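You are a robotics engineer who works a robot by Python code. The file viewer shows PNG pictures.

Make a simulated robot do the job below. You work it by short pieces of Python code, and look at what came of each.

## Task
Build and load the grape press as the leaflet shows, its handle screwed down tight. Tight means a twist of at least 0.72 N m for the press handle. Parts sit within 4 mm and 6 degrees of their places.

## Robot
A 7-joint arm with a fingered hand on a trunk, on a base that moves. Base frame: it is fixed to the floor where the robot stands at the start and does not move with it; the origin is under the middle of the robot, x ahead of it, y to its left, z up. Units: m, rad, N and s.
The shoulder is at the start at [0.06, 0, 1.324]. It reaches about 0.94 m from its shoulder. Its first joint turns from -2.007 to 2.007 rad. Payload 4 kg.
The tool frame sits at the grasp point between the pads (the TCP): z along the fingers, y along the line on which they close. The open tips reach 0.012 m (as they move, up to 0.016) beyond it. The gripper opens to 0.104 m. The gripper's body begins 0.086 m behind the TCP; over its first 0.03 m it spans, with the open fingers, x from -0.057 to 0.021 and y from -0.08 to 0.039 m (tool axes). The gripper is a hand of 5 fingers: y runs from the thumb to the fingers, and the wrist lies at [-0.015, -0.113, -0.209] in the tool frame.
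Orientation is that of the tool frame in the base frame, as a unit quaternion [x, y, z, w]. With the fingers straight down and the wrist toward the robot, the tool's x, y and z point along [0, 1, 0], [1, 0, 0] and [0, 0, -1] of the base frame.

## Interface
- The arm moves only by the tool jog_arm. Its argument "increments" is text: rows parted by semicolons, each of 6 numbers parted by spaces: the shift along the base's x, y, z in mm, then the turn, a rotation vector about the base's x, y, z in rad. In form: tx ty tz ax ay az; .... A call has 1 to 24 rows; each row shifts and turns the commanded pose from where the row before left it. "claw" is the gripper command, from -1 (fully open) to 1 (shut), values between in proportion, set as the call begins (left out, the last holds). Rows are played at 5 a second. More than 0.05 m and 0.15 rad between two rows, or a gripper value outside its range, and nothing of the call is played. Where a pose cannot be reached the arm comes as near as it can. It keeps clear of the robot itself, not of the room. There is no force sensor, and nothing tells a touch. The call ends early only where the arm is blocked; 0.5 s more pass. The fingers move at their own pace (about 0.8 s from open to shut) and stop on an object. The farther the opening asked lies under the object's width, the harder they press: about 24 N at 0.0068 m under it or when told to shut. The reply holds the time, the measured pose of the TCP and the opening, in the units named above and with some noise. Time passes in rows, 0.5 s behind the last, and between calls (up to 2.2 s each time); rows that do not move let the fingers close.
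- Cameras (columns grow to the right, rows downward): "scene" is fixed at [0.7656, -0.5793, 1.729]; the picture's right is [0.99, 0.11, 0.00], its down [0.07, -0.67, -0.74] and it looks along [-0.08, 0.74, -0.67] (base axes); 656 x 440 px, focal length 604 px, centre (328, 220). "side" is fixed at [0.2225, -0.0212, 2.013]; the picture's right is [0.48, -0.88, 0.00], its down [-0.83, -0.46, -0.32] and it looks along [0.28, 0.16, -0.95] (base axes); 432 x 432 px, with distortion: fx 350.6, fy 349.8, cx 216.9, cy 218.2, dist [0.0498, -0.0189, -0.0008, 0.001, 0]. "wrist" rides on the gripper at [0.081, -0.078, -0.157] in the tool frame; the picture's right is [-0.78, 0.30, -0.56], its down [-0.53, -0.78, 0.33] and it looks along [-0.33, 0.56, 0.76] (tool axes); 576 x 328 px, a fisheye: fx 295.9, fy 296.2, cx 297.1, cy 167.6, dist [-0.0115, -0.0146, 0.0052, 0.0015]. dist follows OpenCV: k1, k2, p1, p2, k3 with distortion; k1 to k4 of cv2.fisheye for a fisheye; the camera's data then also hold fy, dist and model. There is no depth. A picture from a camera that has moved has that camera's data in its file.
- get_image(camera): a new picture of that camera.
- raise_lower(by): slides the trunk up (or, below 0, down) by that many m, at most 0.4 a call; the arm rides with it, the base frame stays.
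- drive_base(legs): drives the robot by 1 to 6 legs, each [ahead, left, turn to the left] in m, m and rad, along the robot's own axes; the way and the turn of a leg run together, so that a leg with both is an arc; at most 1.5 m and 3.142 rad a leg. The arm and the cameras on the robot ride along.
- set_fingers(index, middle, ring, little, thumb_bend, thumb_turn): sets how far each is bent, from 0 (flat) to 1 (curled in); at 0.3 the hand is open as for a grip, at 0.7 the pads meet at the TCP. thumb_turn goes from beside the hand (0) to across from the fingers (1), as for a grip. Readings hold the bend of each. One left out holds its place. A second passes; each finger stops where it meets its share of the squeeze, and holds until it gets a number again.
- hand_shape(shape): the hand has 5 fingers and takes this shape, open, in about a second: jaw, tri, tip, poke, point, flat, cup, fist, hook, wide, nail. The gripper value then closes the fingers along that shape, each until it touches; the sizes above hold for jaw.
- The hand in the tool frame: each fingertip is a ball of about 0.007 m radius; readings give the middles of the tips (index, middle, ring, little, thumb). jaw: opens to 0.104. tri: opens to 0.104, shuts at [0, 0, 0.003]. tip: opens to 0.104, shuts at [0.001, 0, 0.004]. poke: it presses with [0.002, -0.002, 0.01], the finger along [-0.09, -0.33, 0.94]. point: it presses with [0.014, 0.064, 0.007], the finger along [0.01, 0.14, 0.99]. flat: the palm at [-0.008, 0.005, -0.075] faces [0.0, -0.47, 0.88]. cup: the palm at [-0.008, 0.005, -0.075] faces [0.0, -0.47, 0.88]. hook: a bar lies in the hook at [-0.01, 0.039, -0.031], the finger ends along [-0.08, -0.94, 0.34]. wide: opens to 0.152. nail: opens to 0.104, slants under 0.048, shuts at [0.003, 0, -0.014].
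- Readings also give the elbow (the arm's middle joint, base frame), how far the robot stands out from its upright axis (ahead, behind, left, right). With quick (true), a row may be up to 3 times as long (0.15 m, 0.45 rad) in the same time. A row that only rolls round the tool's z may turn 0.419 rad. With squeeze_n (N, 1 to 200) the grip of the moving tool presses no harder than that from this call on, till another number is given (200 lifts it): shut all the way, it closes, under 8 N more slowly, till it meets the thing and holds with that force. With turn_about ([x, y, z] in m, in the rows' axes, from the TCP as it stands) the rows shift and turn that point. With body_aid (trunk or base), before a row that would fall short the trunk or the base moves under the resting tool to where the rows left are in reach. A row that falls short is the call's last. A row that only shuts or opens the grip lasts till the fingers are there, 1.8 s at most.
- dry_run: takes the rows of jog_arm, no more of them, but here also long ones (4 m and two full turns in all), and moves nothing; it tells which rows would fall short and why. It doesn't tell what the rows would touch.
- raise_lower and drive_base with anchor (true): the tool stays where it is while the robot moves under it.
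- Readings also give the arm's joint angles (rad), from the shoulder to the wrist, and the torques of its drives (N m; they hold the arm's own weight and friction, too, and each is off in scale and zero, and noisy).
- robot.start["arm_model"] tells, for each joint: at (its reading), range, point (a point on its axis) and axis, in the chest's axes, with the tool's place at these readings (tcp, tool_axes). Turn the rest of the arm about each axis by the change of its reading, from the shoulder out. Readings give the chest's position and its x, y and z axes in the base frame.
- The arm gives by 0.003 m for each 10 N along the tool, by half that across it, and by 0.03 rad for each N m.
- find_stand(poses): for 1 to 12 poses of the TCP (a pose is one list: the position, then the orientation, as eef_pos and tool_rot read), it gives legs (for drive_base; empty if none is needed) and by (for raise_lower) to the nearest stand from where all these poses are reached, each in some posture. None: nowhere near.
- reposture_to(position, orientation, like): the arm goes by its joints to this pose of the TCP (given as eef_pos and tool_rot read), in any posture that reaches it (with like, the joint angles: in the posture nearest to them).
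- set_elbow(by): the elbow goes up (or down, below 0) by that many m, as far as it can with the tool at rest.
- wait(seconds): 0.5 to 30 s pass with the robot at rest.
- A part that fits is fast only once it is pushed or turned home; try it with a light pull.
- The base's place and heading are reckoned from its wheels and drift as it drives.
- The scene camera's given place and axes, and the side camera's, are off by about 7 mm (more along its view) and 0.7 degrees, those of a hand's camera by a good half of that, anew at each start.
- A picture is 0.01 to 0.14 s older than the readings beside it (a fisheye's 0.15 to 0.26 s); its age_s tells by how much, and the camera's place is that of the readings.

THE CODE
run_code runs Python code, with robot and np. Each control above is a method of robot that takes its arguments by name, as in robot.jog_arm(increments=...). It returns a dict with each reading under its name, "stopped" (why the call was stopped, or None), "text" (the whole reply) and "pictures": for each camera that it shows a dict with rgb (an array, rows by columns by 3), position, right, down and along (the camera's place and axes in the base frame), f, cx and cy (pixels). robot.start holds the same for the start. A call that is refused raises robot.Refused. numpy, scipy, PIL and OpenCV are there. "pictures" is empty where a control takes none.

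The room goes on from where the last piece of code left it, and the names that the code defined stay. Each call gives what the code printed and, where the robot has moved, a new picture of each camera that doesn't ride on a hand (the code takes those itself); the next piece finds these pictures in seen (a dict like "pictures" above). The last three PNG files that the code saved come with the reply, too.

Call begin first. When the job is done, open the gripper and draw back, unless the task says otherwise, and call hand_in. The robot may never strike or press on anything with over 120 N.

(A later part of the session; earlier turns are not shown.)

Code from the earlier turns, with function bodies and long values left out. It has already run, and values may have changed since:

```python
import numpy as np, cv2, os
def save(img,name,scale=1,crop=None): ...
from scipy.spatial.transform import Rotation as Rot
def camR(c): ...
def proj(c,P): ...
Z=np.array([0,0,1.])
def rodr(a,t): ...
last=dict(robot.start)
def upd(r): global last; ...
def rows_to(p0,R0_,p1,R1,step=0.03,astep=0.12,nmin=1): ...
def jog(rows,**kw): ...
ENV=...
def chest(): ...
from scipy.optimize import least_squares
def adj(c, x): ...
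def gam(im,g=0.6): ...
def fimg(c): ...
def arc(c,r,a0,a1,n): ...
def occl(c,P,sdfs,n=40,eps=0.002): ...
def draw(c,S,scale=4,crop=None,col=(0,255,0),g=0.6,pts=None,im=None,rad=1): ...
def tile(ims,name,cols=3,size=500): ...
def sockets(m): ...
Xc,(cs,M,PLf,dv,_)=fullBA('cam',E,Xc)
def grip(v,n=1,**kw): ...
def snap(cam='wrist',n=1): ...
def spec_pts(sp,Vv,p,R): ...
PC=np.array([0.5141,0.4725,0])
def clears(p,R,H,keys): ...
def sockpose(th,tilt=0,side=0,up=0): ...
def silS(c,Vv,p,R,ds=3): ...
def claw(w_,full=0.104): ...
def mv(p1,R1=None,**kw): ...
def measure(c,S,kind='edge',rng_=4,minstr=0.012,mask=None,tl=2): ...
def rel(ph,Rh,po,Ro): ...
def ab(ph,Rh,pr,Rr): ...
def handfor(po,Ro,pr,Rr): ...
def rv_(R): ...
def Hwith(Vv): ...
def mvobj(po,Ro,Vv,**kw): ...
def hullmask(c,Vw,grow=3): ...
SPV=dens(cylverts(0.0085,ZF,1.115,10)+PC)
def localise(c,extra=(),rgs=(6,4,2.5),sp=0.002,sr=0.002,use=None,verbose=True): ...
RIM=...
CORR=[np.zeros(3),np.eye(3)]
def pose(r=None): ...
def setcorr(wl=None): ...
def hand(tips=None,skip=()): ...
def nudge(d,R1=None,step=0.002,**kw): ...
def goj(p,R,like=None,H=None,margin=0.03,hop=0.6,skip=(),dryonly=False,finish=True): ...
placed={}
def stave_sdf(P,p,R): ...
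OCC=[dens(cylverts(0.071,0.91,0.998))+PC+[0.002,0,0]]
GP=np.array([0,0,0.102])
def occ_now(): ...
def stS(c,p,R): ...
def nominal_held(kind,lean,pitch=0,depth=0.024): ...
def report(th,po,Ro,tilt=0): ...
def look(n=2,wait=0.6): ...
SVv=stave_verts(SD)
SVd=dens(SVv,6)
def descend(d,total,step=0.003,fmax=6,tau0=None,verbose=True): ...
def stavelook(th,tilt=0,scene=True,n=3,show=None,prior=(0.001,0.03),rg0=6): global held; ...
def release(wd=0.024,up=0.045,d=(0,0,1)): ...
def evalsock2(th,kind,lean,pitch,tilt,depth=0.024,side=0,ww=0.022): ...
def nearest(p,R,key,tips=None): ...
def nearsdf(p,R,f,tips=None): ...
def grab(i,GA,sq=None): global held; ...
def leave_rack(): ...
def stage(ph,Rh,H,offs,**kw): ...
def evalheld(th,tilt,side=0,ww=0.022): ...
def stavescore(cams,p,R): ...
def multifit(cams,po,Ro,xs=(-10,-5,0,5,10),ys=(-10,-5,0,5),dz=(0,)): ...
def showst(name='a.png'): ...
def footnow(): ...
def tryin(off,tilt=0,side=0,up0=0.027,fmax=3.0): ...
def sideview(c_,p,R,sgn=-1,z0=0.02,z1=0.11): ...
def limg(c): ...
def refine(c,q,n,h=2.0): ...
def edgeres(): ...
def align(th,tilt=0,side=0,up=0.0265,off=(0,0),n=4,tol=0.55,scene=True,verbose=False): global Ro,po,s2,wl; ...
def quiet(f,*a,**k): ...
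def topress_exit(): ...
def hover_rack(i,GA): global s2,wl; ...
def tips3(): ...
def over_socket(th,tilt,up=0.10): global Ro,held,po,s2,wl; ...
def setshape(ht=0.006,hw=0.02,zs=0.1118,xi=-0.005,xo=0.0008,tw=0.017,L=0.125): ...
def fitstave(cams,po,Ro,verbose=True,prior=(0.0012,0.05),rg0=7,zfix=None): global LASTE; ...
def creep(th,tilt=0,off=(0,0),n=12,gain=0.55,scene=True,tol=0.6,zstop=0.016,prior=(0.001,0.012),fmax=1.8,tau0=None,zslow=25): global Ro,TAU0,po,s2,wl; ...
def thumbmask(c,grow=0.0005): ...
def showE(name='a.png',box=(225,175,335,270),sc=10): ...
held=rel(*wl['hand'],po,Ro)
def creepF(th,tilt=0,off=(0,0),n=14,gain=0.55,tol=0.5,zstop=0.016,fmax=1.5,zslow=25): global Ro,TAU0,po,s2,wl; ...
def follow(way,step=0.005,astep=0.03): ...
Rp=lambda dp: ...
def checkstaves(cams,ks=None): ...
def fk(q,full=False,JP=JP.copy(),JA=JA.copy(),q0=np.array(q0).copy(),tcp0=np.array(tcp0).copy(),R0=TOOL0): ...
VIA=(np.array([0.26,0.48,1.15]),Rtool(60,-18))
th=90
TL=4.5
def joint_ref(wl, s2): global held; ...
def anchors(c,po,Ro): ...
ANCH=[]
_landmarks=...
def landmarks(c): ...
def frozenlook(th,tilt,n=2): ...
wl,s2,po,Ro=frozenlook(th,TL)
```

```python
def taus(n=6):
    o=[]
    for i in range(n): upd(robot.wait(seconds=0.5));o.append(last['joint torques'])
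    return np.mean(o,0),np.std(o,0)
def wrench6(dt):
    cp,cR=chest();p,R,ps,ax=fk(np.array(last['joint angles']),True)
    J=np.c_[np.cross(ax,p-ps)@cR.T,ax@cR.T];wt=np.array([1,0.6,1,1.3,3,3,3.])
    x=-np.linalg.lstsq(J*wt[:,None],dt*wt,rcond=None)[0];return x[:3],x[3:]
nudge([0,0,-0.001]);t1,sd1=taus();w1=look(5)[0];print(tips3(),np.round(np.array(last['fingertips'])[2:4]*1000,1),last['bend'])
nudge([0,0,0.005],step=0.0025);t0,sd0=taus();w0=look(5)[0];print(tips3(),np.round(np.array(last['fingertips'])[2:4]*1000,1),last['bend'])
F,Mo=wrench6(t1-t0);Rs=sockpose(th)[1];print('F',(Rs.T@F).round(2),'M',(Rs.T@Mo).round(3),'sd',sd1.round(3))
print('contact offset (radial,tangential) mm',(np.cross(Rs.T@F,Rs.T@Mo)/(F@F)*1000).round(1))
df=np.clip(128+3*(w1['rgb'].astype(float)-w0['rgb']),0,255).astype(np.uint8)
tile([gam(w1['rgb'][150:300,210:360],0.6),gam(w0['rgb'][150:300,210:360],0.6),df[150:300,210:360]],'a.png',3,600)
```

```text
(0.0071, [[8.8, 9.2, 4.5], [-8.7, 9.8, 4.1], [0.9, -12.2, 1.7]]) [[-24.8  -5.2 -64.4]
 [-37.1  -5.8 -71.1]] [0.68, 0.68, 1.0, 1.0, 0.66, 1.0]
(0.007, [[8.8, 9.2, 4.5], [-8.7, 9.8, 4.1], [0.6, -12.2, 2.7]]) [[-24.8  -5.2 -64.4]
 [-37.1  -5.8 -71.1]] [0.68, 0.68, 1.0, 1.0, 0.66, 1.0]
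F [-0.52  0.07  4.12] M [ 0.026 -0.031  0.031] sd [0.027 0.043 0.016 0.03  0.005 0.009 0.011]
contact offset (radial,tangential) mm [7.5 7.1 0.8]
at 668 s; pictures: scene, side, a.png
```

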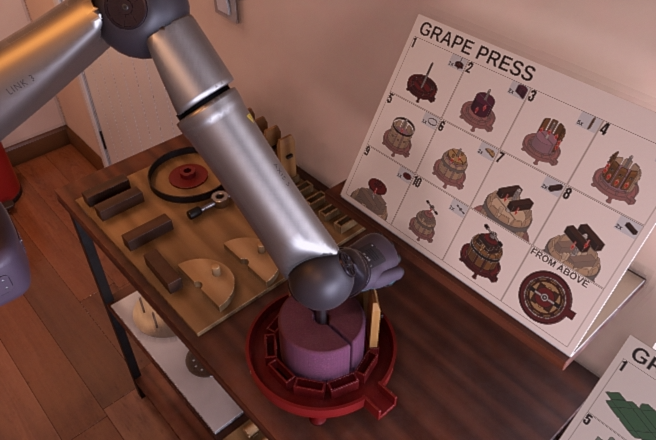

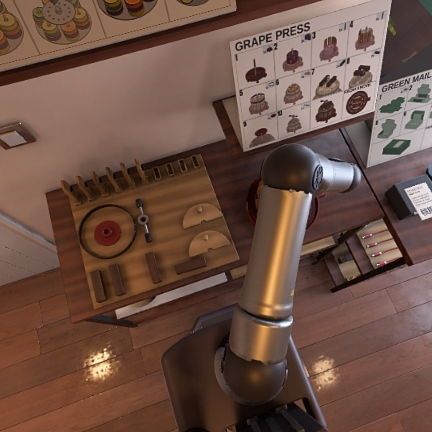

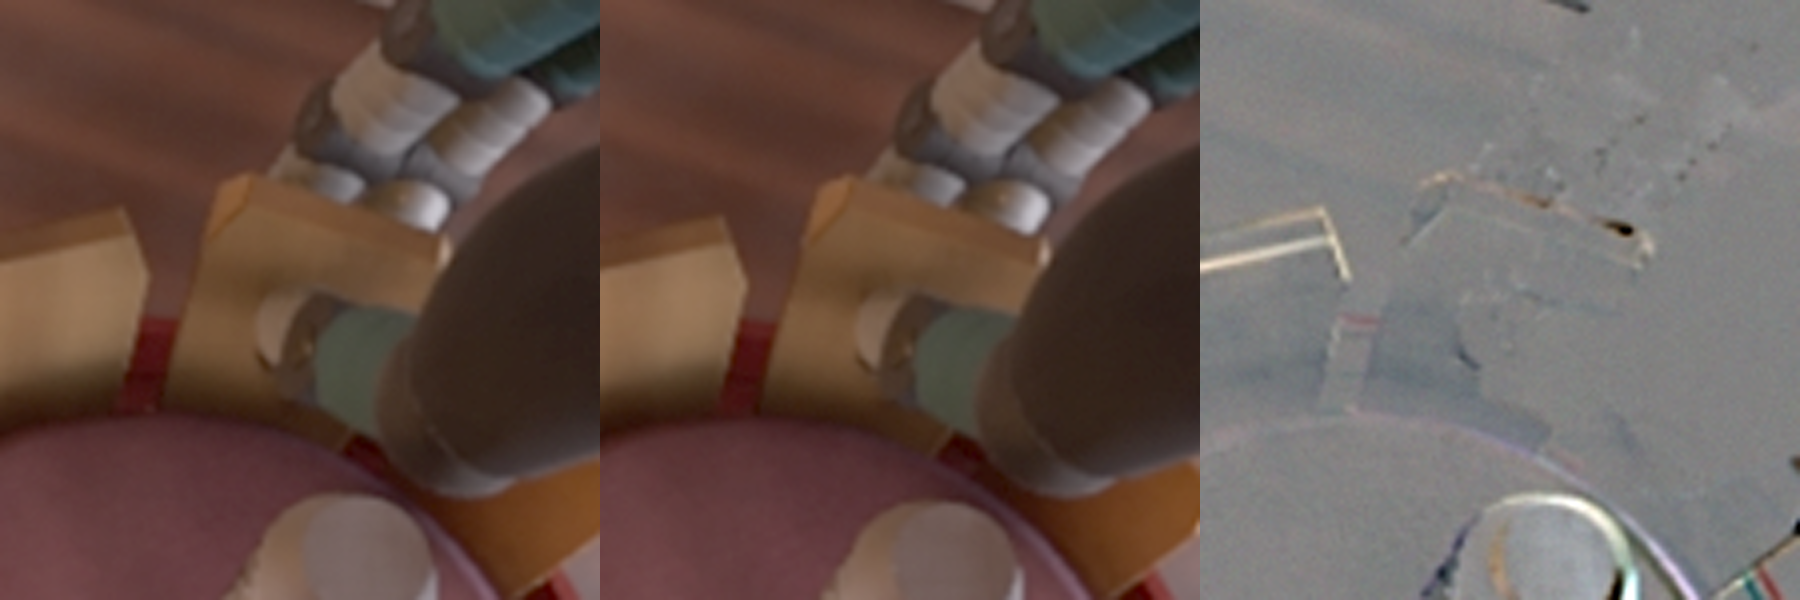

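```python
wl,s2,po,Ro=frozenlook(th,TL);ray_=po-wl['position'];ray_/=np.linalg.norm(ray_);print(Rs.T@ray_)
po=po+ray_*0.0037/(-ray_[2]);held=rel(*wl['hand'],po,Ro);report(th,po,Ro,TL)
print(creepF(th,TL,off=(0.2,0),zstop=0.0160,zslow=24.5));print(clears(*pose(),hand(),['shelf','leaflet','spindle','staves']),tips3());showst()
```

```text
[ 0.4057 -0.0598 -0.9121]
foot in socket frame [ 1.2  0.2 25.7] ang [ 0.16 -0.22  0.13]
0 foot [ 1.   0.2 25.7] ang [ 0.2 -0.2  0.1] dyaw 0.6 F [0. 0. 0.]
1 foot [ 0.8 -0.6 24.5] ang [ 0.2 -0.3  0.1] dyaw 1.1 F [ 0.1 -0.1 -0.2]
2 foot [ 0.8  0.  22.7] ang [ 0.2 -0.2  0.2] dyaw 1.1 F [ 0.1 -0.  -0.2]
3 foot [-0.3 -0.  22.8] ang [ 0.1 -0.3  0.1] dyaw 1.1 F [ 0.1  0.  -0.1]
4 foot [ 0.9 -0.6 21.8] ang [ 0.1 -0.2  0.2] dyaw 0.8 F [ 0.1 -0.1 -0.1]
5 foot [ 0.5  0.1 21.8] ang [ 0.1 -0.2  0.1] dyaw 0.8 F [ 0.1 -0.  -0.2]
6 foot [-0.5  0.1 21.6] ang [ 0.2 -0.2  0.2] dyaw 0.7 F [ 0.1 -0.  -0.1]
7 foot [-0.8 -0.3 21. ] ang [ 0.1 -0.2  0.1] dyaw 0.7 F [ 0.2 -0.1 -0.1]
8 foot [-0.9 -0.5 21. ] ang [ 0.2 -0.2  0.1] dyaw 0.5 F [-0.  -0.1 -0.1]
9 foot [ 0.4  0.3 20.9] ang [ 0.1 -0.2  0.1] dyaw 0.5 F [-0.  -0.2 -0.2]
10 foot [ 0.7  0.2 19. ] ang [ 0.1 -0.2  0.1] dyaw 1.1 F [-0.1 -0.3 -0. ]
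11 foot [-0.2  0.4 17.9] ang [ 0.1 -0.2  0.1] dyaw 0.9 F [ 0.  -0.  -0.1]
12 foot [ 0.3  0.5 15.8] ang [ 0.1 -0.3  0.2] dyaw 1.2 F [ 0.1 -0.2 -0.1]
True
{'shelf': 10.9, 'leaflet': 23.1, 'spindle': 13.5, 'staves': 4.0} (0.0069, [[8.5, 8.4, 3.9], [-8.6, 9.9, 3.4], [0.6, -12.2, 2.7]])
at 683 s; pictures: scene, side, a.png
```

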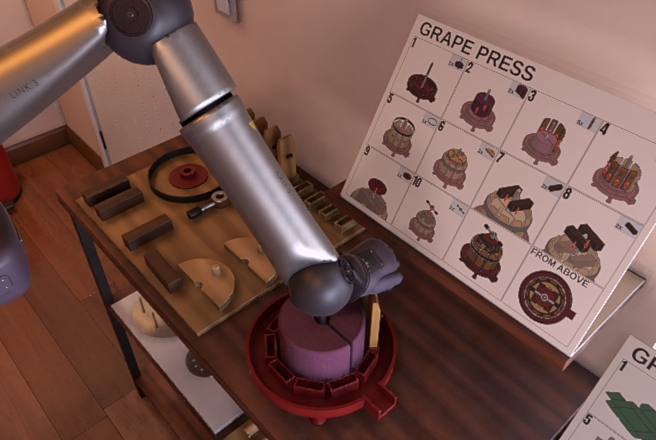

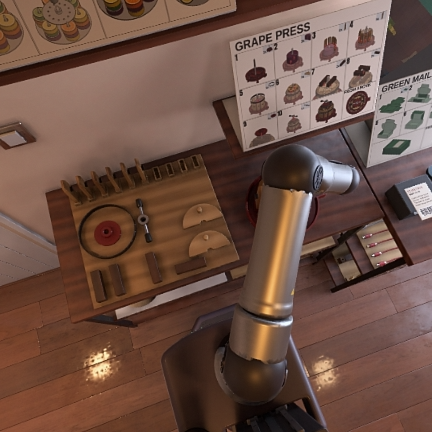

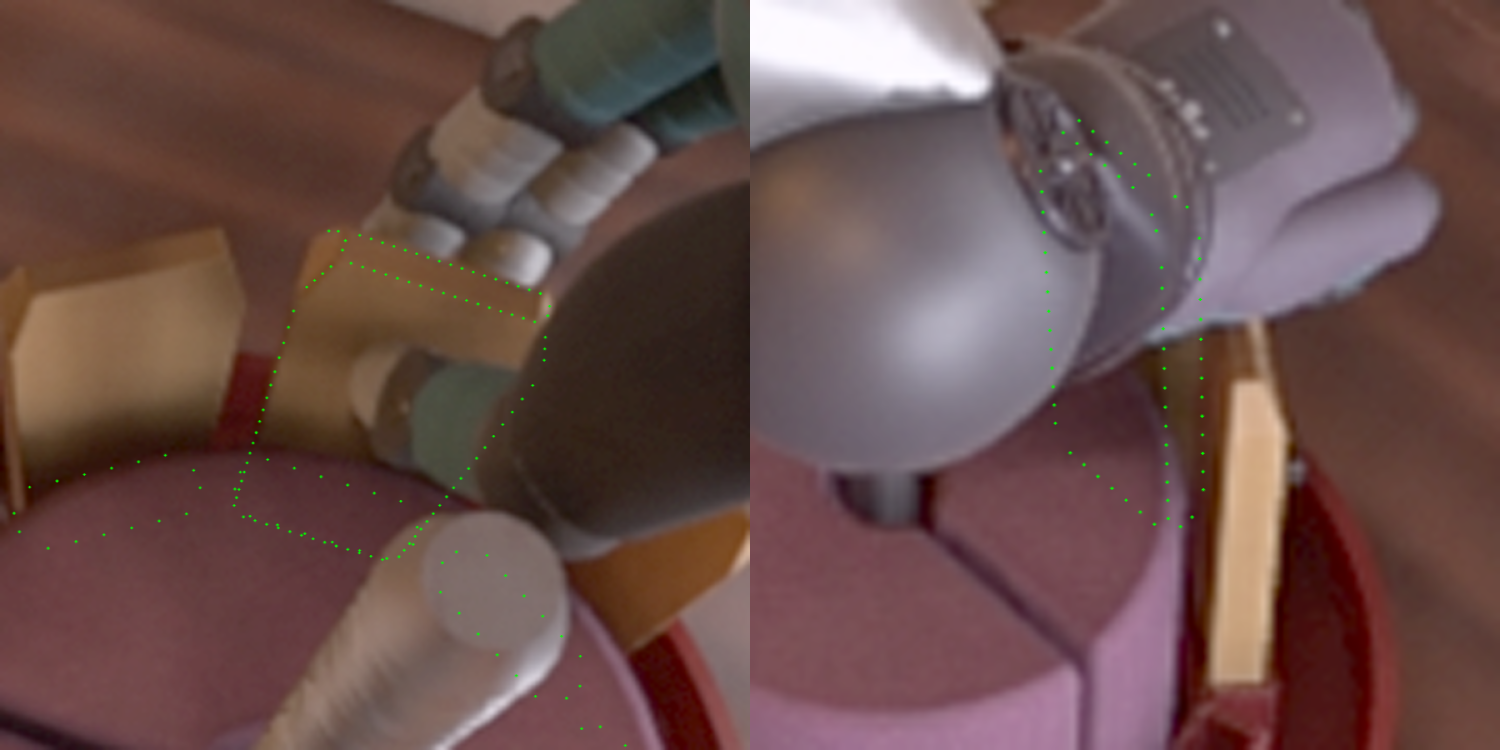

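```python
nudge(Rs[:,0]*0.003,step=0.001);jog([np.zeros(6)])
d,F=descend([0,0,-1],0.0045,0.0015,1.5,tau0=TAU0);print(footnow()*1000,clears(*pose(),hand(),['shelf','leaflet','spindle','staves']))
grip(claw(0.017),3);print(tips3())
wl,s2,po,Ro=frozenlook(th,TL)
p3,R3=sockpose(90)
save(draw(wl,stS(wl,p3,R3),5,(190,140,370,320)),'a.png')
```

```text
[(np.float64(0.9), [-0.2, -0.9, 0.4]), (np.float64(2.9), [0.1, -0.2, -0.3]), (np.float64(3.8), [0.2, -0.8, 0.8])]
[ 4.8542  0.567  10.8176] {'shelf': 8.7, 'leaflet': 20.7, 'spindle': 12.1, 'staves': -0.9}
(0.0171, [[8.5, 15.8, 4.1], [-7.6, 14.6, 4.4], [0.0, -16.0, 3.1]])
at 688 s; pictures: scene, side, a.png
```

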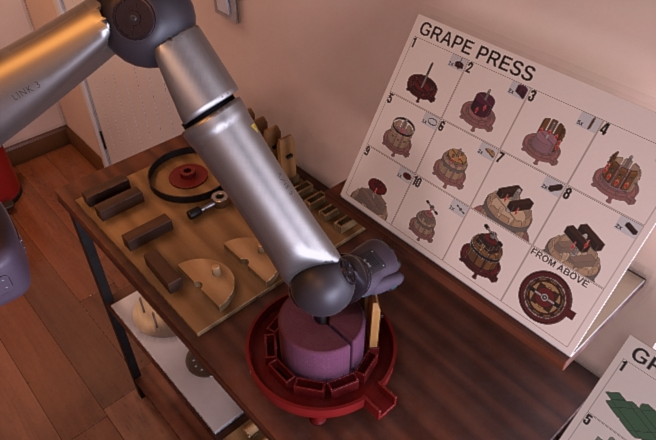

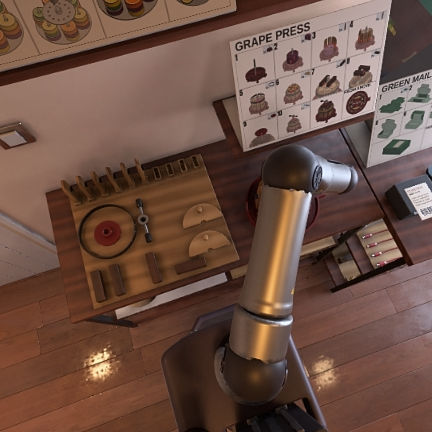

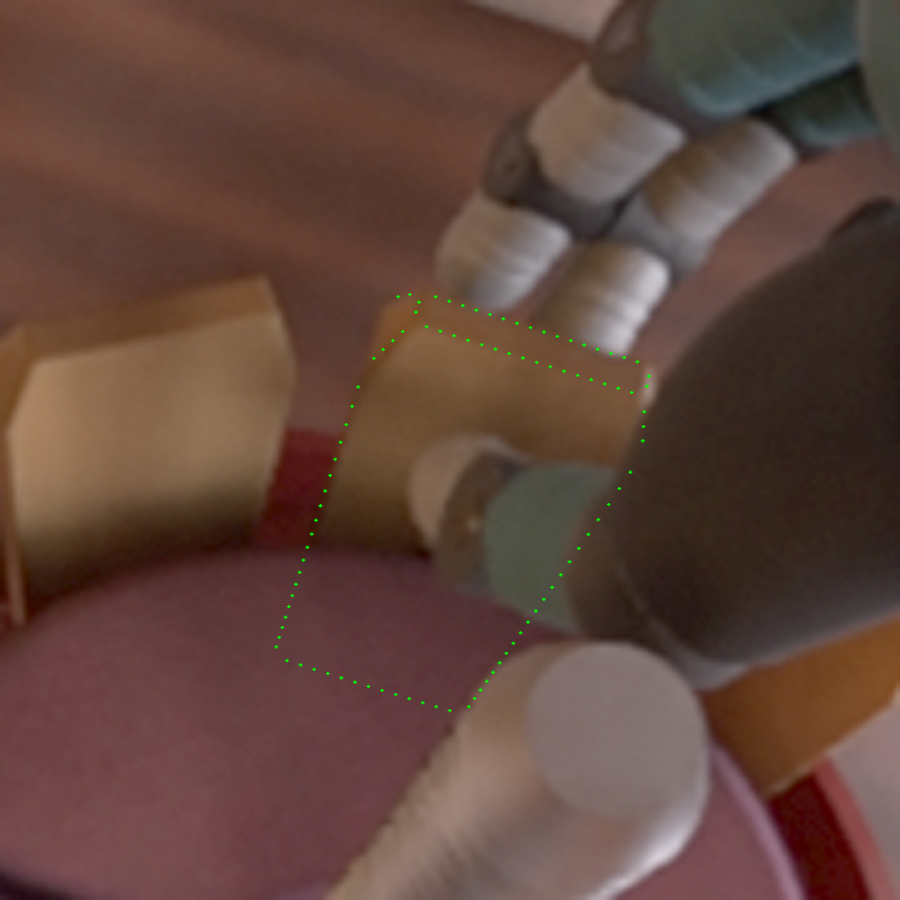

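```python
placed[90]=sockpose(90);ANCH[:]=[]
p,R=pose();keys=['shelf','leaflet','spindle','staves']
def tipR(R,dp): return R@rodr(np.array([1.,0,0]),-np.radians(dp))
way=[(p+Z*dz-Rs[:,0]*dr,tipR(R,dp)) for dz,dr,dp in ((0.008,0.001,1.5),(0.016,0.0015,3),(0.028,0.004,3.5),(0.045,0.006,3),(0.07,0.008,3),(0.11,0.012,3))]
cl=[clears(*x,hand(),keys) for x in way];print(cl)
if min(min(c_['shelf'],c_['spindle']) for c_ in cl)>3.5: follow(way)
```

```text
[{'shelf': 5.2, 'leaflet': 17.4, 'spindle': 13.1, 'staves': 0.2}, {'shelf': 4.3, 'leaflet': 15.0, 'spindle': 14.7, 'staves': 3.1}, {'shelf': 7.2, 'leaflet': 12.9, 'spindle': 12.0, 'staves': 8.1}, {'shelf': 11.5, 'leaflet': 16.2, 'spindle': 10.6, 'staves': 24.8}, {'shelf': 18.7, 'leaflet': 23.7, 'spindle': 19.2, 'staves': 49.8}, {'shelf': 47.5, 'leaflet': 47.0, 'spindle': 37.3, 'staves': 89.4}]
at 694 s; pictures: scene, side
```

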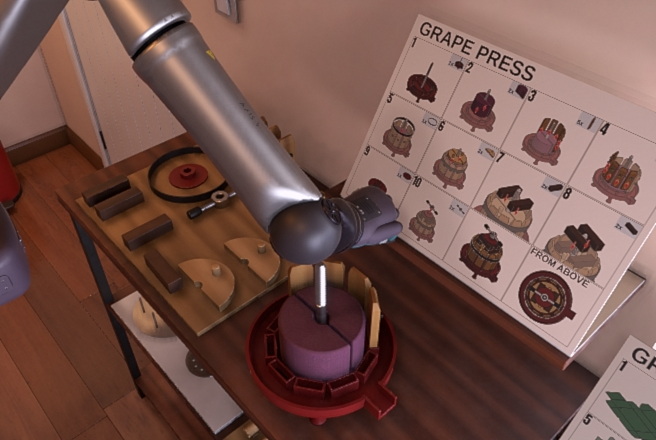

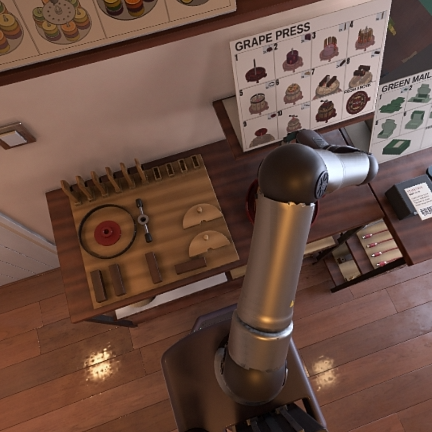

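```python
setshape(ht=0.006,hw=0.0202,tw=0.016,xi=-0.006,xo=-0.001,L=0.1255,zs=0.112)
setcorr();p,R=pose()
mv([0.42,0.49,1.165],margin=0.008)
grip(claw(0.026),2)
goj(*VIA)
GA=dict(kind='A',lean=-19,pitch=2,depth=0.021)
hover_rack(5,GA)
```

```text
goj [-0.33  0.37 -0.57  2.34 -0.69 -0.31  1.24] dev 0.04 clear 0.072 leaflet err [2.6 0.7 2. ]
stage (0, 0, 0)
goj [-0.78  1.18 -0.64  1.17 -0.2   0.96  2.28] dev 0.04 clear 0.072 wall err [ 1.1 -1.  -1.5]
loc {'sock': 14, 'rim': 22, 'stave': 38} med 0.34 hand shift [ 0.2 -0.2 -0.6] [-0.05 -0.02  0.04]
(array([-2.9014, -0.5599,  0.3456]), array([-0.1446, -0.0698, -0.2394])) 0.0254 [-0.64  1.37 -0.61  0.9  -0.17  0.99  2.26] {'wall': 21.7, 'rack': 6.8, 'switch': 65.6}
at 706 s; pictures: scene, side, a.png
```

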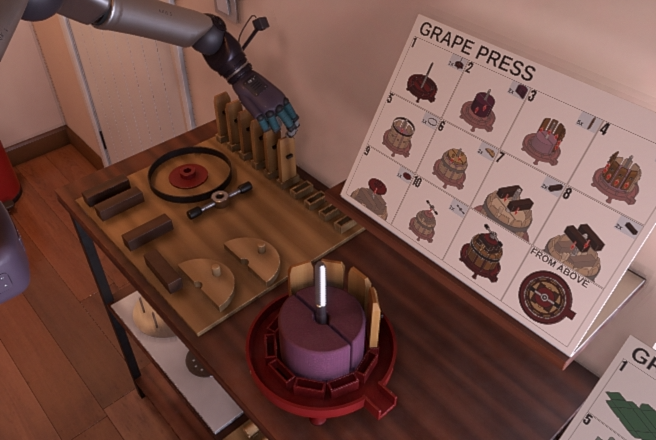

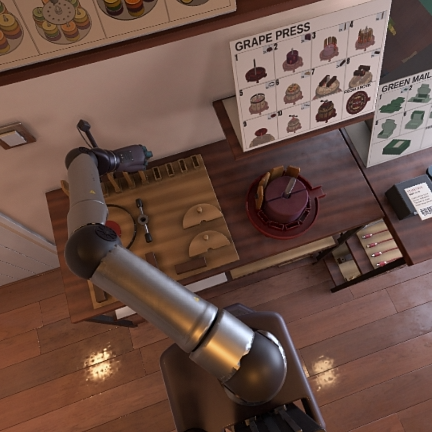

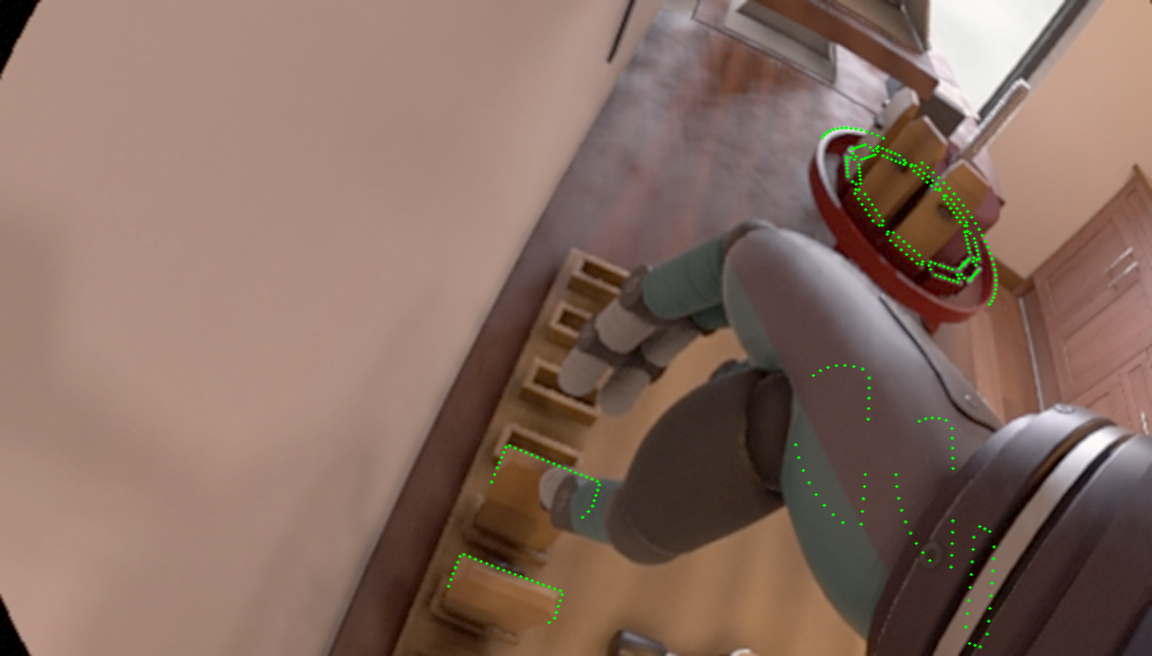

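```python
grab(5,GA,12)
leave_rack();print(tips3())
goj(*VIA,H=Hwith(SVd))
th=18
def measure_held(th,tilt,xs=(-4,0,4),ys=(-4,0,3)):
    global wl,s2,po,Ro,held
    w,s2=look(4);po,Ro=ab(*w['hand'],*held)
    wl=localise(w,[SVd@Ro.T+po]+occ_now());setcorr(wl);po,Ro=ab(*wl['hand'],*held)
    res=multifit([wl,s2],po,Ro,xs=xs,ys=ys)
    _,po,Ro=res[0];po,Ro=fitstave([wl,s2],po,Ro,prior=(0.002,0.05),rg0=2.5);edgeres();report(th,po,Ro,tilt);held=rel(*wl['hand'],po,Ro);showst();print(tips3())
po,Ro=sockpose(th,0,0,0.15);ph,Rh=handfor(po,Ro,*held)
stage(ph,Rh,Hwith(SVd),[(0,-0.09,0.02),(0,-0.10,0.05),(-0.02,-0.11,0.08),(-0.1,-0.1,0.08),(-0.15,-0.1,0.08)])
mvobj(*sockpose(th,0,0,0.145),SVd)
mvobj(*sockpose(th,0,0,0.095),SVd,margin=0.004)
measure_held(th,0);print(evalheld(th,0))
```

```text
at grasp [0.2 0.  0.5]
width 0.0069 [[0.0087, 0.0082, 0.0043], [-0.0081, 0.0095, 0.0031], [-0.0005, -0.0133, 0.0027]]
width 0.007
(0.007, [[7.6, 7.9, 3.5], [-7.5, 9.2, 4.2], [-0.5, -13.3, 2.7]])
goj [-0.33  0.38 -0.58  2.33 -0.74 -0.31  1.28] dev 0.03 clear 0.072 rack err [-1.4 -0.2  0.2]
stage (-0.02, -0.11, 0.08)
goj [ 0.1   0.3  -0.94  2.08  1.18  0.29 -0.61] dev 0.06 clear 0.031 staves err [-2.8  0.  -0.1]
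loc {'rim': 23, 'shelf': 30} med 0.28 hand shift [ 5.1 -0.9  3.9] [ 0.   -0.04 -0.16]
stave fit [(71, 0.3), (34, 0.5)] [ 0.2  0.  -0.4] [-0.1  0.1  0.4]
{(0, 1): (15, -0.03), (0, 4): (9, -0.19), (3, 1): (1, 0.12), (3, 7): (4, 0.45), (5, 1): (15, -0.02), (9, 5): (5, -0.1), (11, 7): (2, 0.45), (11, 10): (20, 0.08)}
{(0, 2): (1, -1.14), (0, 4): (10, -0.32), (3, 2): (6, 0.03), (3, 7): (6, -0.12), (6, 2): (11, -0.49)}
foot in socket frame [ 0.3  5.4 97.7] ang [3.45 1.22 2.28]
(0.0056, [[8.3, 7.1, 3.8], [-9.2, 7.9, 4.4], [-0.7, -14.3, 3.5]])
[(76.6, 33.6, 41.2), (77.0, 30.4, 26.8), (79.1, 30.4, 21.2), (81.8, 20.0, 20.3), (83.5, 12.1, 20.3), (82.7, 12.1, 20.6), (80.2, 22.3, 20.6), (77.3, 28.2, 22.3)]
at 735 s; pictures: scene, side, a.png
```

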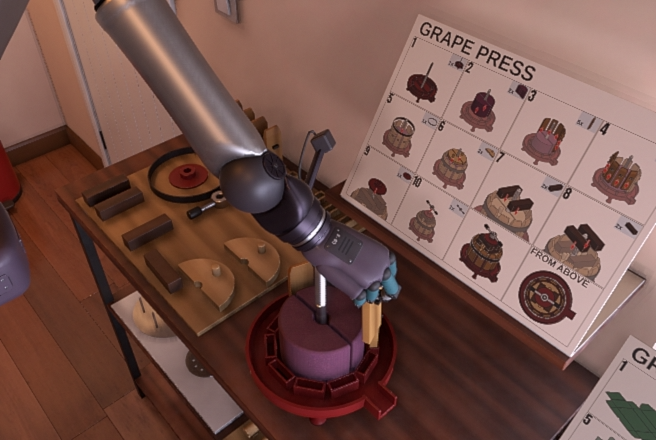

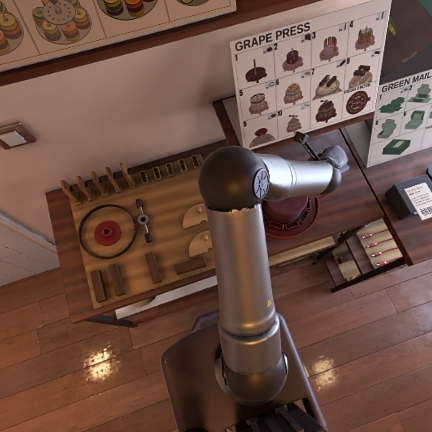

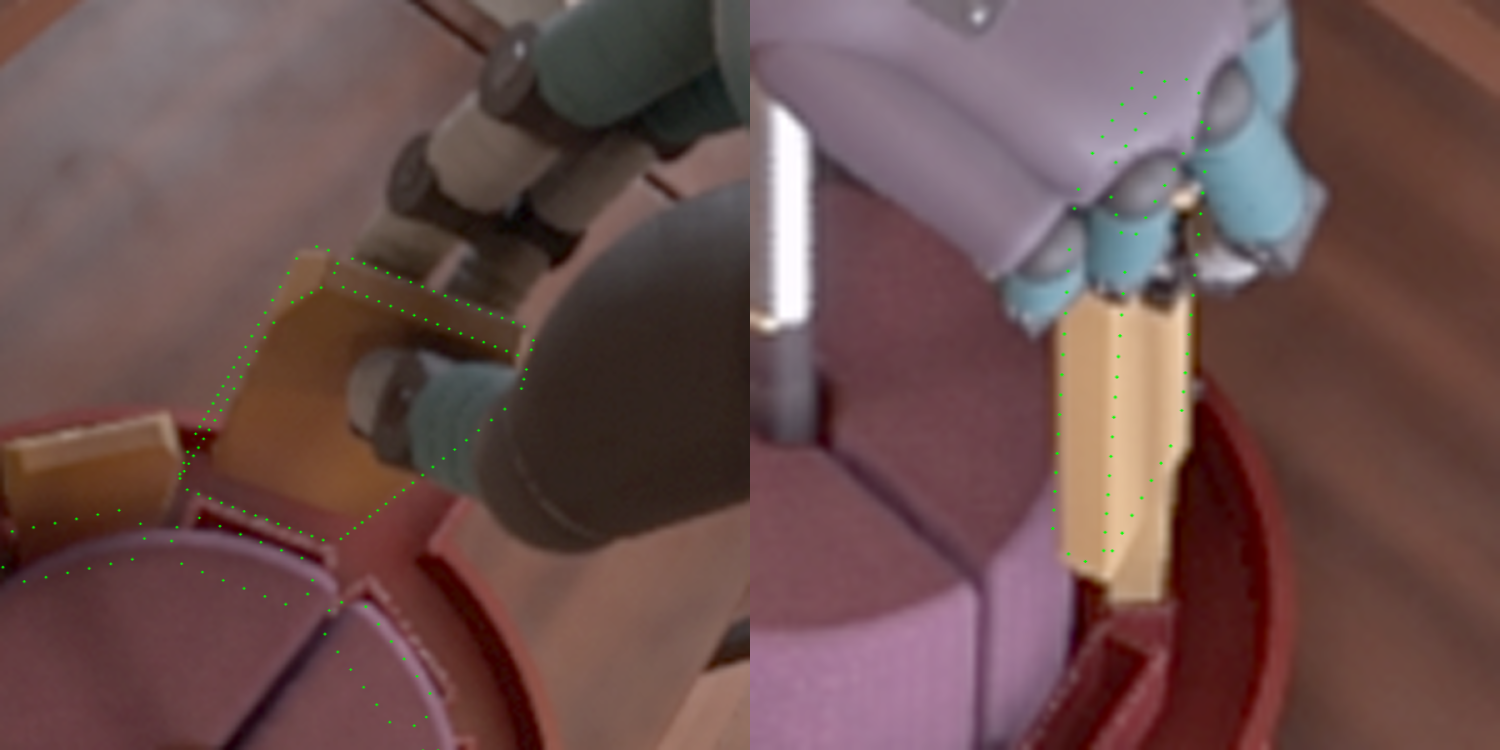

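```python
setcorr();ims=[]
for k in range(3):
    upd(robot.wait(seconds=0.5));print(tips3());ims.append(gam(snap('wrist')['rgb'][140:310,190:360],0.55))
w,s2=look(4)
tile(ims,'b.png',3,600)
save(draw(w,np.vstack([l[0] for l in landmarks(w)]),2.5,(0,0,576,328)),'a.png')
```

```text
(0.0056, [[8.3, 7.1, 3.8], [-9.2, 7.9, 4.4], [-0.7, -14.3, 3.5]])
(0.0056, [[8.3, 7.1, 3.8], [-9.2, 7.9, 4.4], [-0.7, -14.3, 3.5]])
(0.0056, [[8.3, 7.1, 3.8], [-9.2, 7.9, 4.4], [-0.7, -14.3, 3.5]])
at 737 s; pictures: scene, side, b.png, a.png
```

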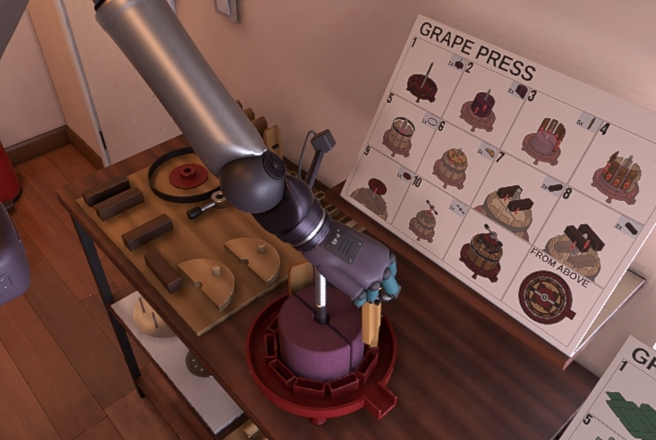

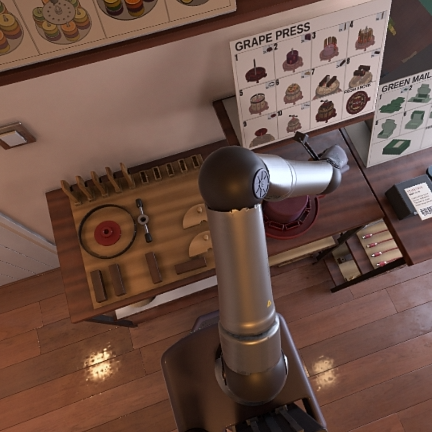

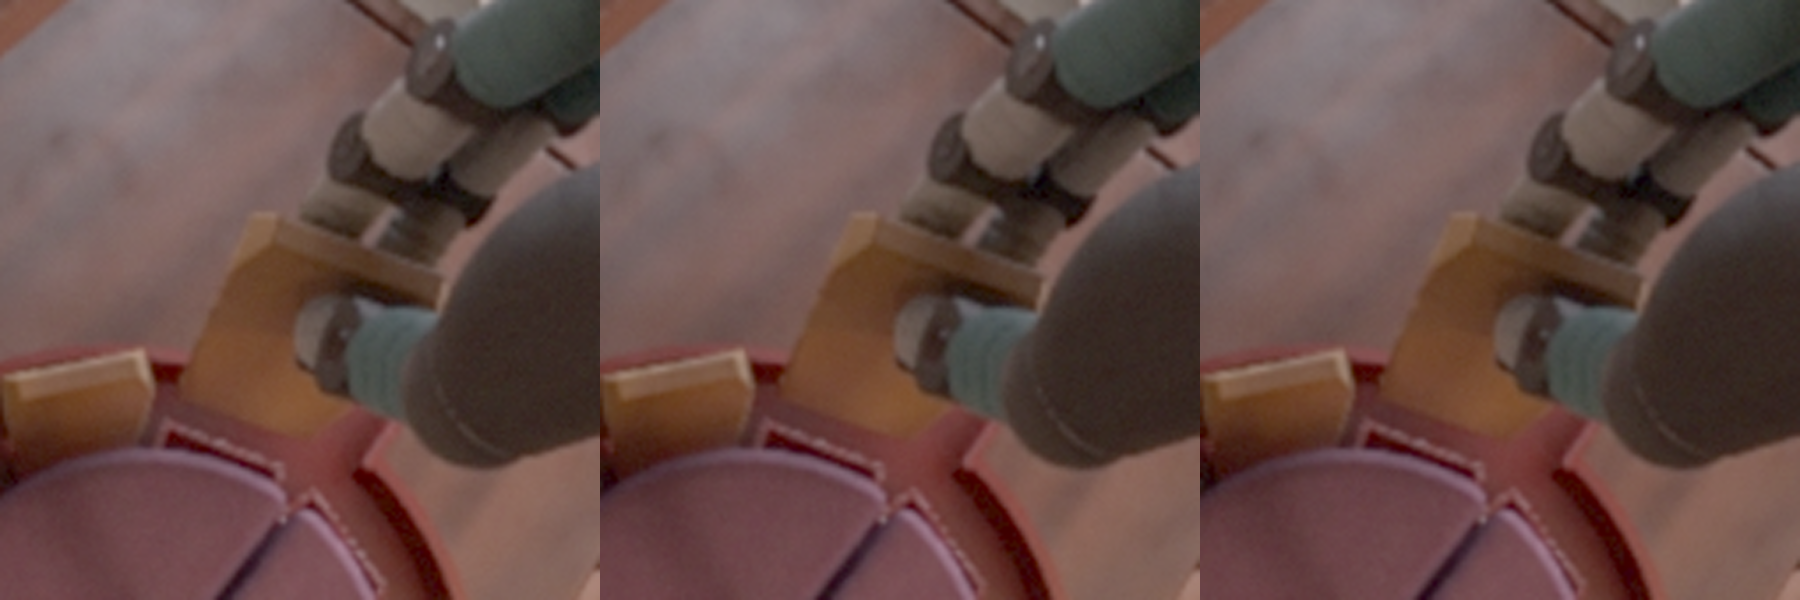

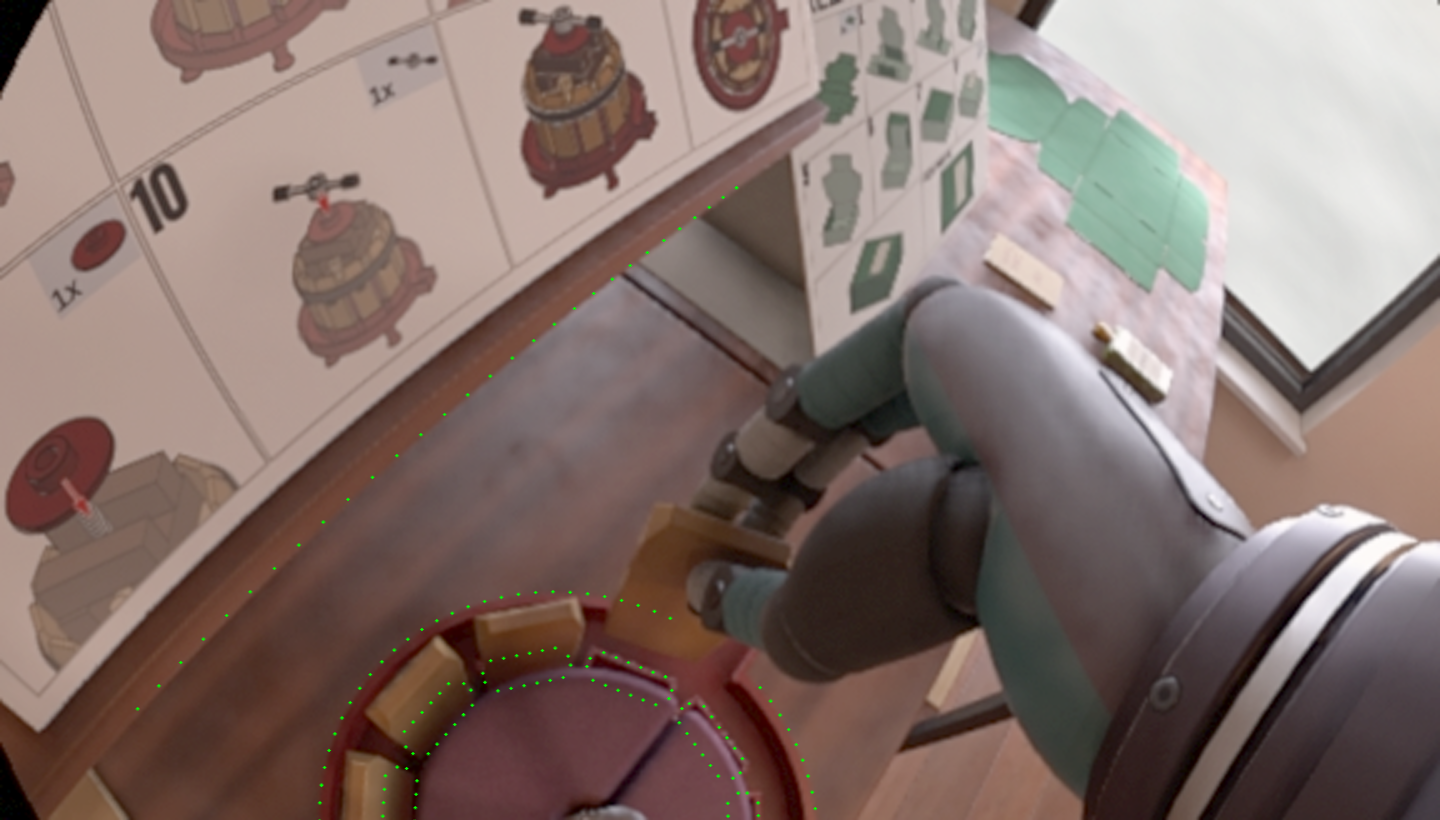

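```python
def press_marks(c):
    out=[];occs=[ENV['cakeA'],ENV['spindle']]
    S=sockets(M['sock']);ang=np.degrees(np.arctan2(S[:,1]-PC[1],S[:,0]-PC[0]))%360
    free=np.array([all(abs((a-k+180)%360-180)>18 for k in placed) for a in ang]);S=S[free]
    if len(S): out.append((S[~occl(c,S[:,:3]+Z*0.001,occs+[ENV['staves']],70,0.0012)],'ridge','sock'))
    S=arc(PC+Z*RIM[1],RIM[0],14,346,110);nrm=np.cross(S[:,3:],Z);S=S[((c['position']-S[:,:3])*nrm).sum(1)<0]
    out.append((S[~occl(c,S[:,:3],occs+[ENV['staves']],70,0.003)],'edge','rim'))
    for k,(p3,R3) in placed.items():
        others=[v for j,v in placed.items() if j!=k];fo=lambda P:np.min([stave_sdf(P,*v) for v in others],0)
        S=silS(c,SVv,p3,R3,5);out.append((S[~occl(c,S[:,:3],occs+[fo],70,0.002)&(S[:,2]>0.94)],'edge','seated'))
    return out
def localise2(c,extra=(),rgs=(4,3,2),sp=0.0012,sr=0.0015,verbose=True):
    m=c['mask'].copy()
    for Vw in extra: m|=hullmask(c,Vw,2)
    m2=m.copy()
    for Vw in [SPV]+OCC+occ_now(): m2|=hullmask(c,Vw)
    x=np.zeros(6);fimg(c);limg(c)
    Ls=[(S,k,nm,m2) for S,k,nm in _landmarks(c) if nm not in('sock','rim')]+[(S,k,nm,m) for S,k,nm in press_marks(c)]+[(S,'edge','anchor',m) for S in ANCH]
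    WT=dict(sock=1.5,seated=0.45,anchor=1.0)
    for rg in rgs:
        cc=adj(c,x);E=[]
        for S,kind,nm,mk in Ls:
            if not len(S): continue
            ok,q,n,st=measure(cc,S,kind,rg,0.025,mk)
            if ok.sum(): E.append((S[ok,:3],q[ok],n[ok],nm,np.full(ok.sum(),WT.get(nm,0.7))))
        P,q,n=[np.vstack([e[i] for e in E]) for i in range(3)];wt=np.concatenate([e[4] for e in E])
        def f(x):
            r1=((proj(adj(c,x),P)-q)*n).sum(1)/max(0.5,rg/5);return np.r_[np.sign(r1)*np.sqrt(np.log1p(r1**2))*wt,x/np.r_[[sp]*3,[sr]*3]]
        x=least_squares(f,x,x_scale=0.001).x
    cc=adj(c,x);res_=((proj(cc,P)-q)*n).sum(1);nms=np.concatenate([[e[3]]*len(e[0]) for e in E])
    dR=camR(cc).T@camR(c);p,R=c['hand'];cc['hand']=(cc['position']+dR@(p-c['position']),dR@R);cc['raw_hand']=c['hand'];cc['marks']=np.vstack([l[0] for l in Ls])
    if verbose: print('loc',{k:(int((nms==k).sum()),float(np.median(np.abs(res_[nms==k])).round(2))) for k in map(str,set(nms))},'hand shift',((cc['hand'][0]-c['hand'][0])*1000).round(1))
    return cc
held=nominal_held(**GA);po,Ro=ab(*w['hand'],*held)
wl=localise2(w,[SVd@Ro.T+po]);setcorr(wl);po,Ro=ab(*wl['hand'],*held)
res=multifit([wl,s2],po,Ro,xs=(-3,1,5),ys=(-6,-3,0),dz=(0,-0.005))
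for sc,p3,R3 in res[:5]: print(round(sc,1),end=' ');report(th,p3,R3,0)
_,po,Ro=res[0];po,Ro=fitstave([wl,s2],po,Ro,prior=(0.002,0.05),rg0=2.5);edgeres();showE(box=(215,175,345,305),sc=8)
```

```text
loc {'shelf': (30, 0.22), 'seated': (43, 0.19), 'sock': (8, 0.1), 'rim': (41, 0.08)} hand shift [0.6 0.3 1. ]
57.1 foot in socket frame [ 3.1  1.5 97.2] ang [ 0.18 -2.65  2.79]
56.0 foot in socket frame [ 3.1  1.6 96.9] ang [ 0.15 -2.79  2.68]
55.1 foot in socket frame [ 3.2  1.6 96.8] ang [ 0.15 -2.87  2.46]
54.3 foot in socket frame [ 3.2  1.5 96.8] ang [ 0.01 -3.01  2.54]
51.2 foot in socket frame [ 3.   1.2 97.9] ang [ 0.1  -2.46  2.85]
stave fit [(73, 0.32), (47, 0.42)] [ 0.3 -0.1  0.8] [-0.1  0.2  0.6]
{(0, 1): (16, -0.04), (0, 4): (7, -0.05), (3, 1): (2, 0.5), (3, 7): (5, 0.27), (5, 1): (16, -0.33), (9, 5): (4, 0.41), (11, 7): (3, 0.96), (11, 10): (20, 0.04)}
{(0, 2): (3, -0.12), (0, 4): (13, -0.43), (3, 2): (8, 0.08), (3, 7): (8, 0.1), (6, 2): (15, -0.62)}
at 737 s; pictures: a.png
```

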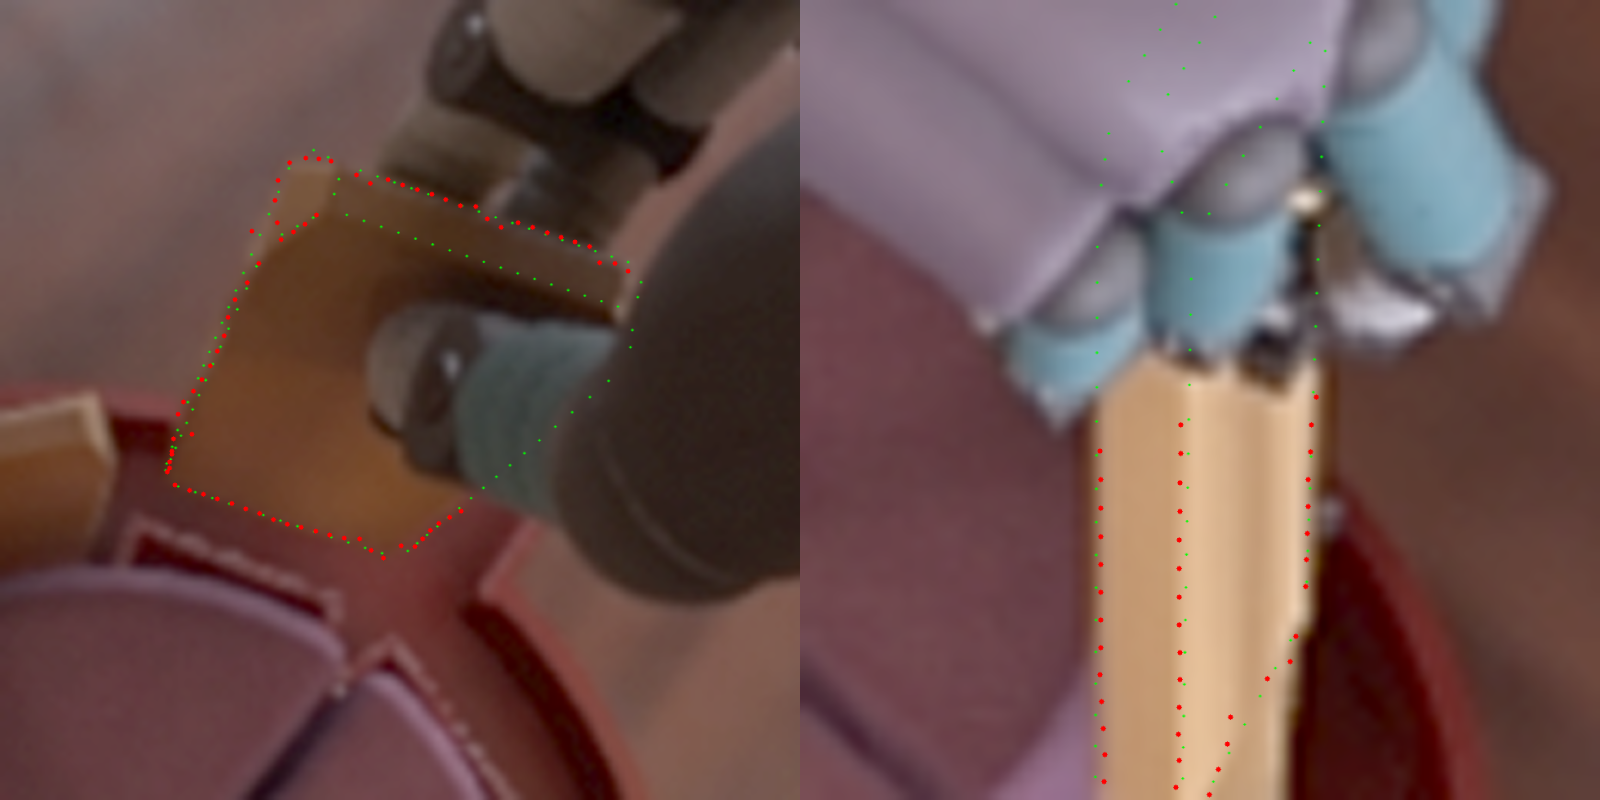

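```python
held=rel(*wl['hand'],po,Ro)
def stavelook(th,tilt=0,scene=True,n=3,show=None,prior=(0.001,0.03),rg0=6):
    global held
    w,s2=look(n);po,Ro=ab(*w['hand'],*held)
    wl=localise2(w,[SVd@Ro.T+po]);setcorr(wl);po,Ro=ab(*wl['hand'],*held)
    po,Ro=fitstave([wl,s2] if scene else [wl],po,Ro,prior=prior,rg0=rg0);held=rel(*wl['hand'],po,Ro);report(th,po,Ro,tilt)
    return wl,s2,po,Ro
def toalign(th,tilt,up,step=0.006):
    ph,Rh=handfor(*sockpose(th,tilt,0,up),*held);p,R=pose();jog(rows_to(p,R,ph,Rh,step,0.02)+[np.zeros(6)])
toalign(th,0,0.092);toalign(th,0,0.05)
wl,s2,po,Ro=stavelook(th,0,rg0=3,prior=(0.001,0.015));edgeres()
toalign(th,0,0.03)
wl,s2,po,Ro=stavelook(th,0,rg0=2.5,prior=(0.001,0.01));edgeres();showst()
```

```text
loc {'shelf': (30, 0.2), 'seated': (52, 0.24), 'rim': (31, 0.06)} hand shift [0.7 1.  0.1]
stave fit [(47, 0.33), (33, 0.41)] [ 0.1 -0.2  0.1] [ 0.1 -0.2  0.3]
foot in socket frame [-1.7  1.4 49.7] ang [ 0.23 -0.03  0.49]
{(0, 4): (3, 1.09), (3, 1): (1, 0.78), (3, 7): (4, -0.63), (5, 1): (15, -0.35), (9, 5): (4, 0.24), (11, 7): (1, 0.37), (11, 10): (19, 0.01)}
{(0, 2): (3, -0.16), (0, 4): (10, -0.37), (3, 2): (8, -0.06), (6, 2): (12, -0.59)}
loc {'shelf': (23, 0.06), 'seated': (51, 0.23), 'rim': (25, 0.07)} hand shift [0.4 0.9 1.1]
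stave fit [(40, 0.22), (40, 0.26)] [-0.   0.2  0. ] [ 0.2  0.2 -0.5]
foot in socket frame [ 0.5 -1.3 29.3] ang [-0.17 -0.03 -1.02]
{(0, 4): (2, 0.67), (3, 7): (4, -1.04), (5, 1): (12, -0.01), (9, 5): (4, -0.03), (11, 10): (18, -0.02)}
{(0, 2): (3, -0.07), (0, 4): (10, -0.27), (3, 2): (9, -0.01), (3, 7): (6, -0.03), (6, 2): (12, -0.74)}
at 742 s; pictures: scene, side, a.png
```

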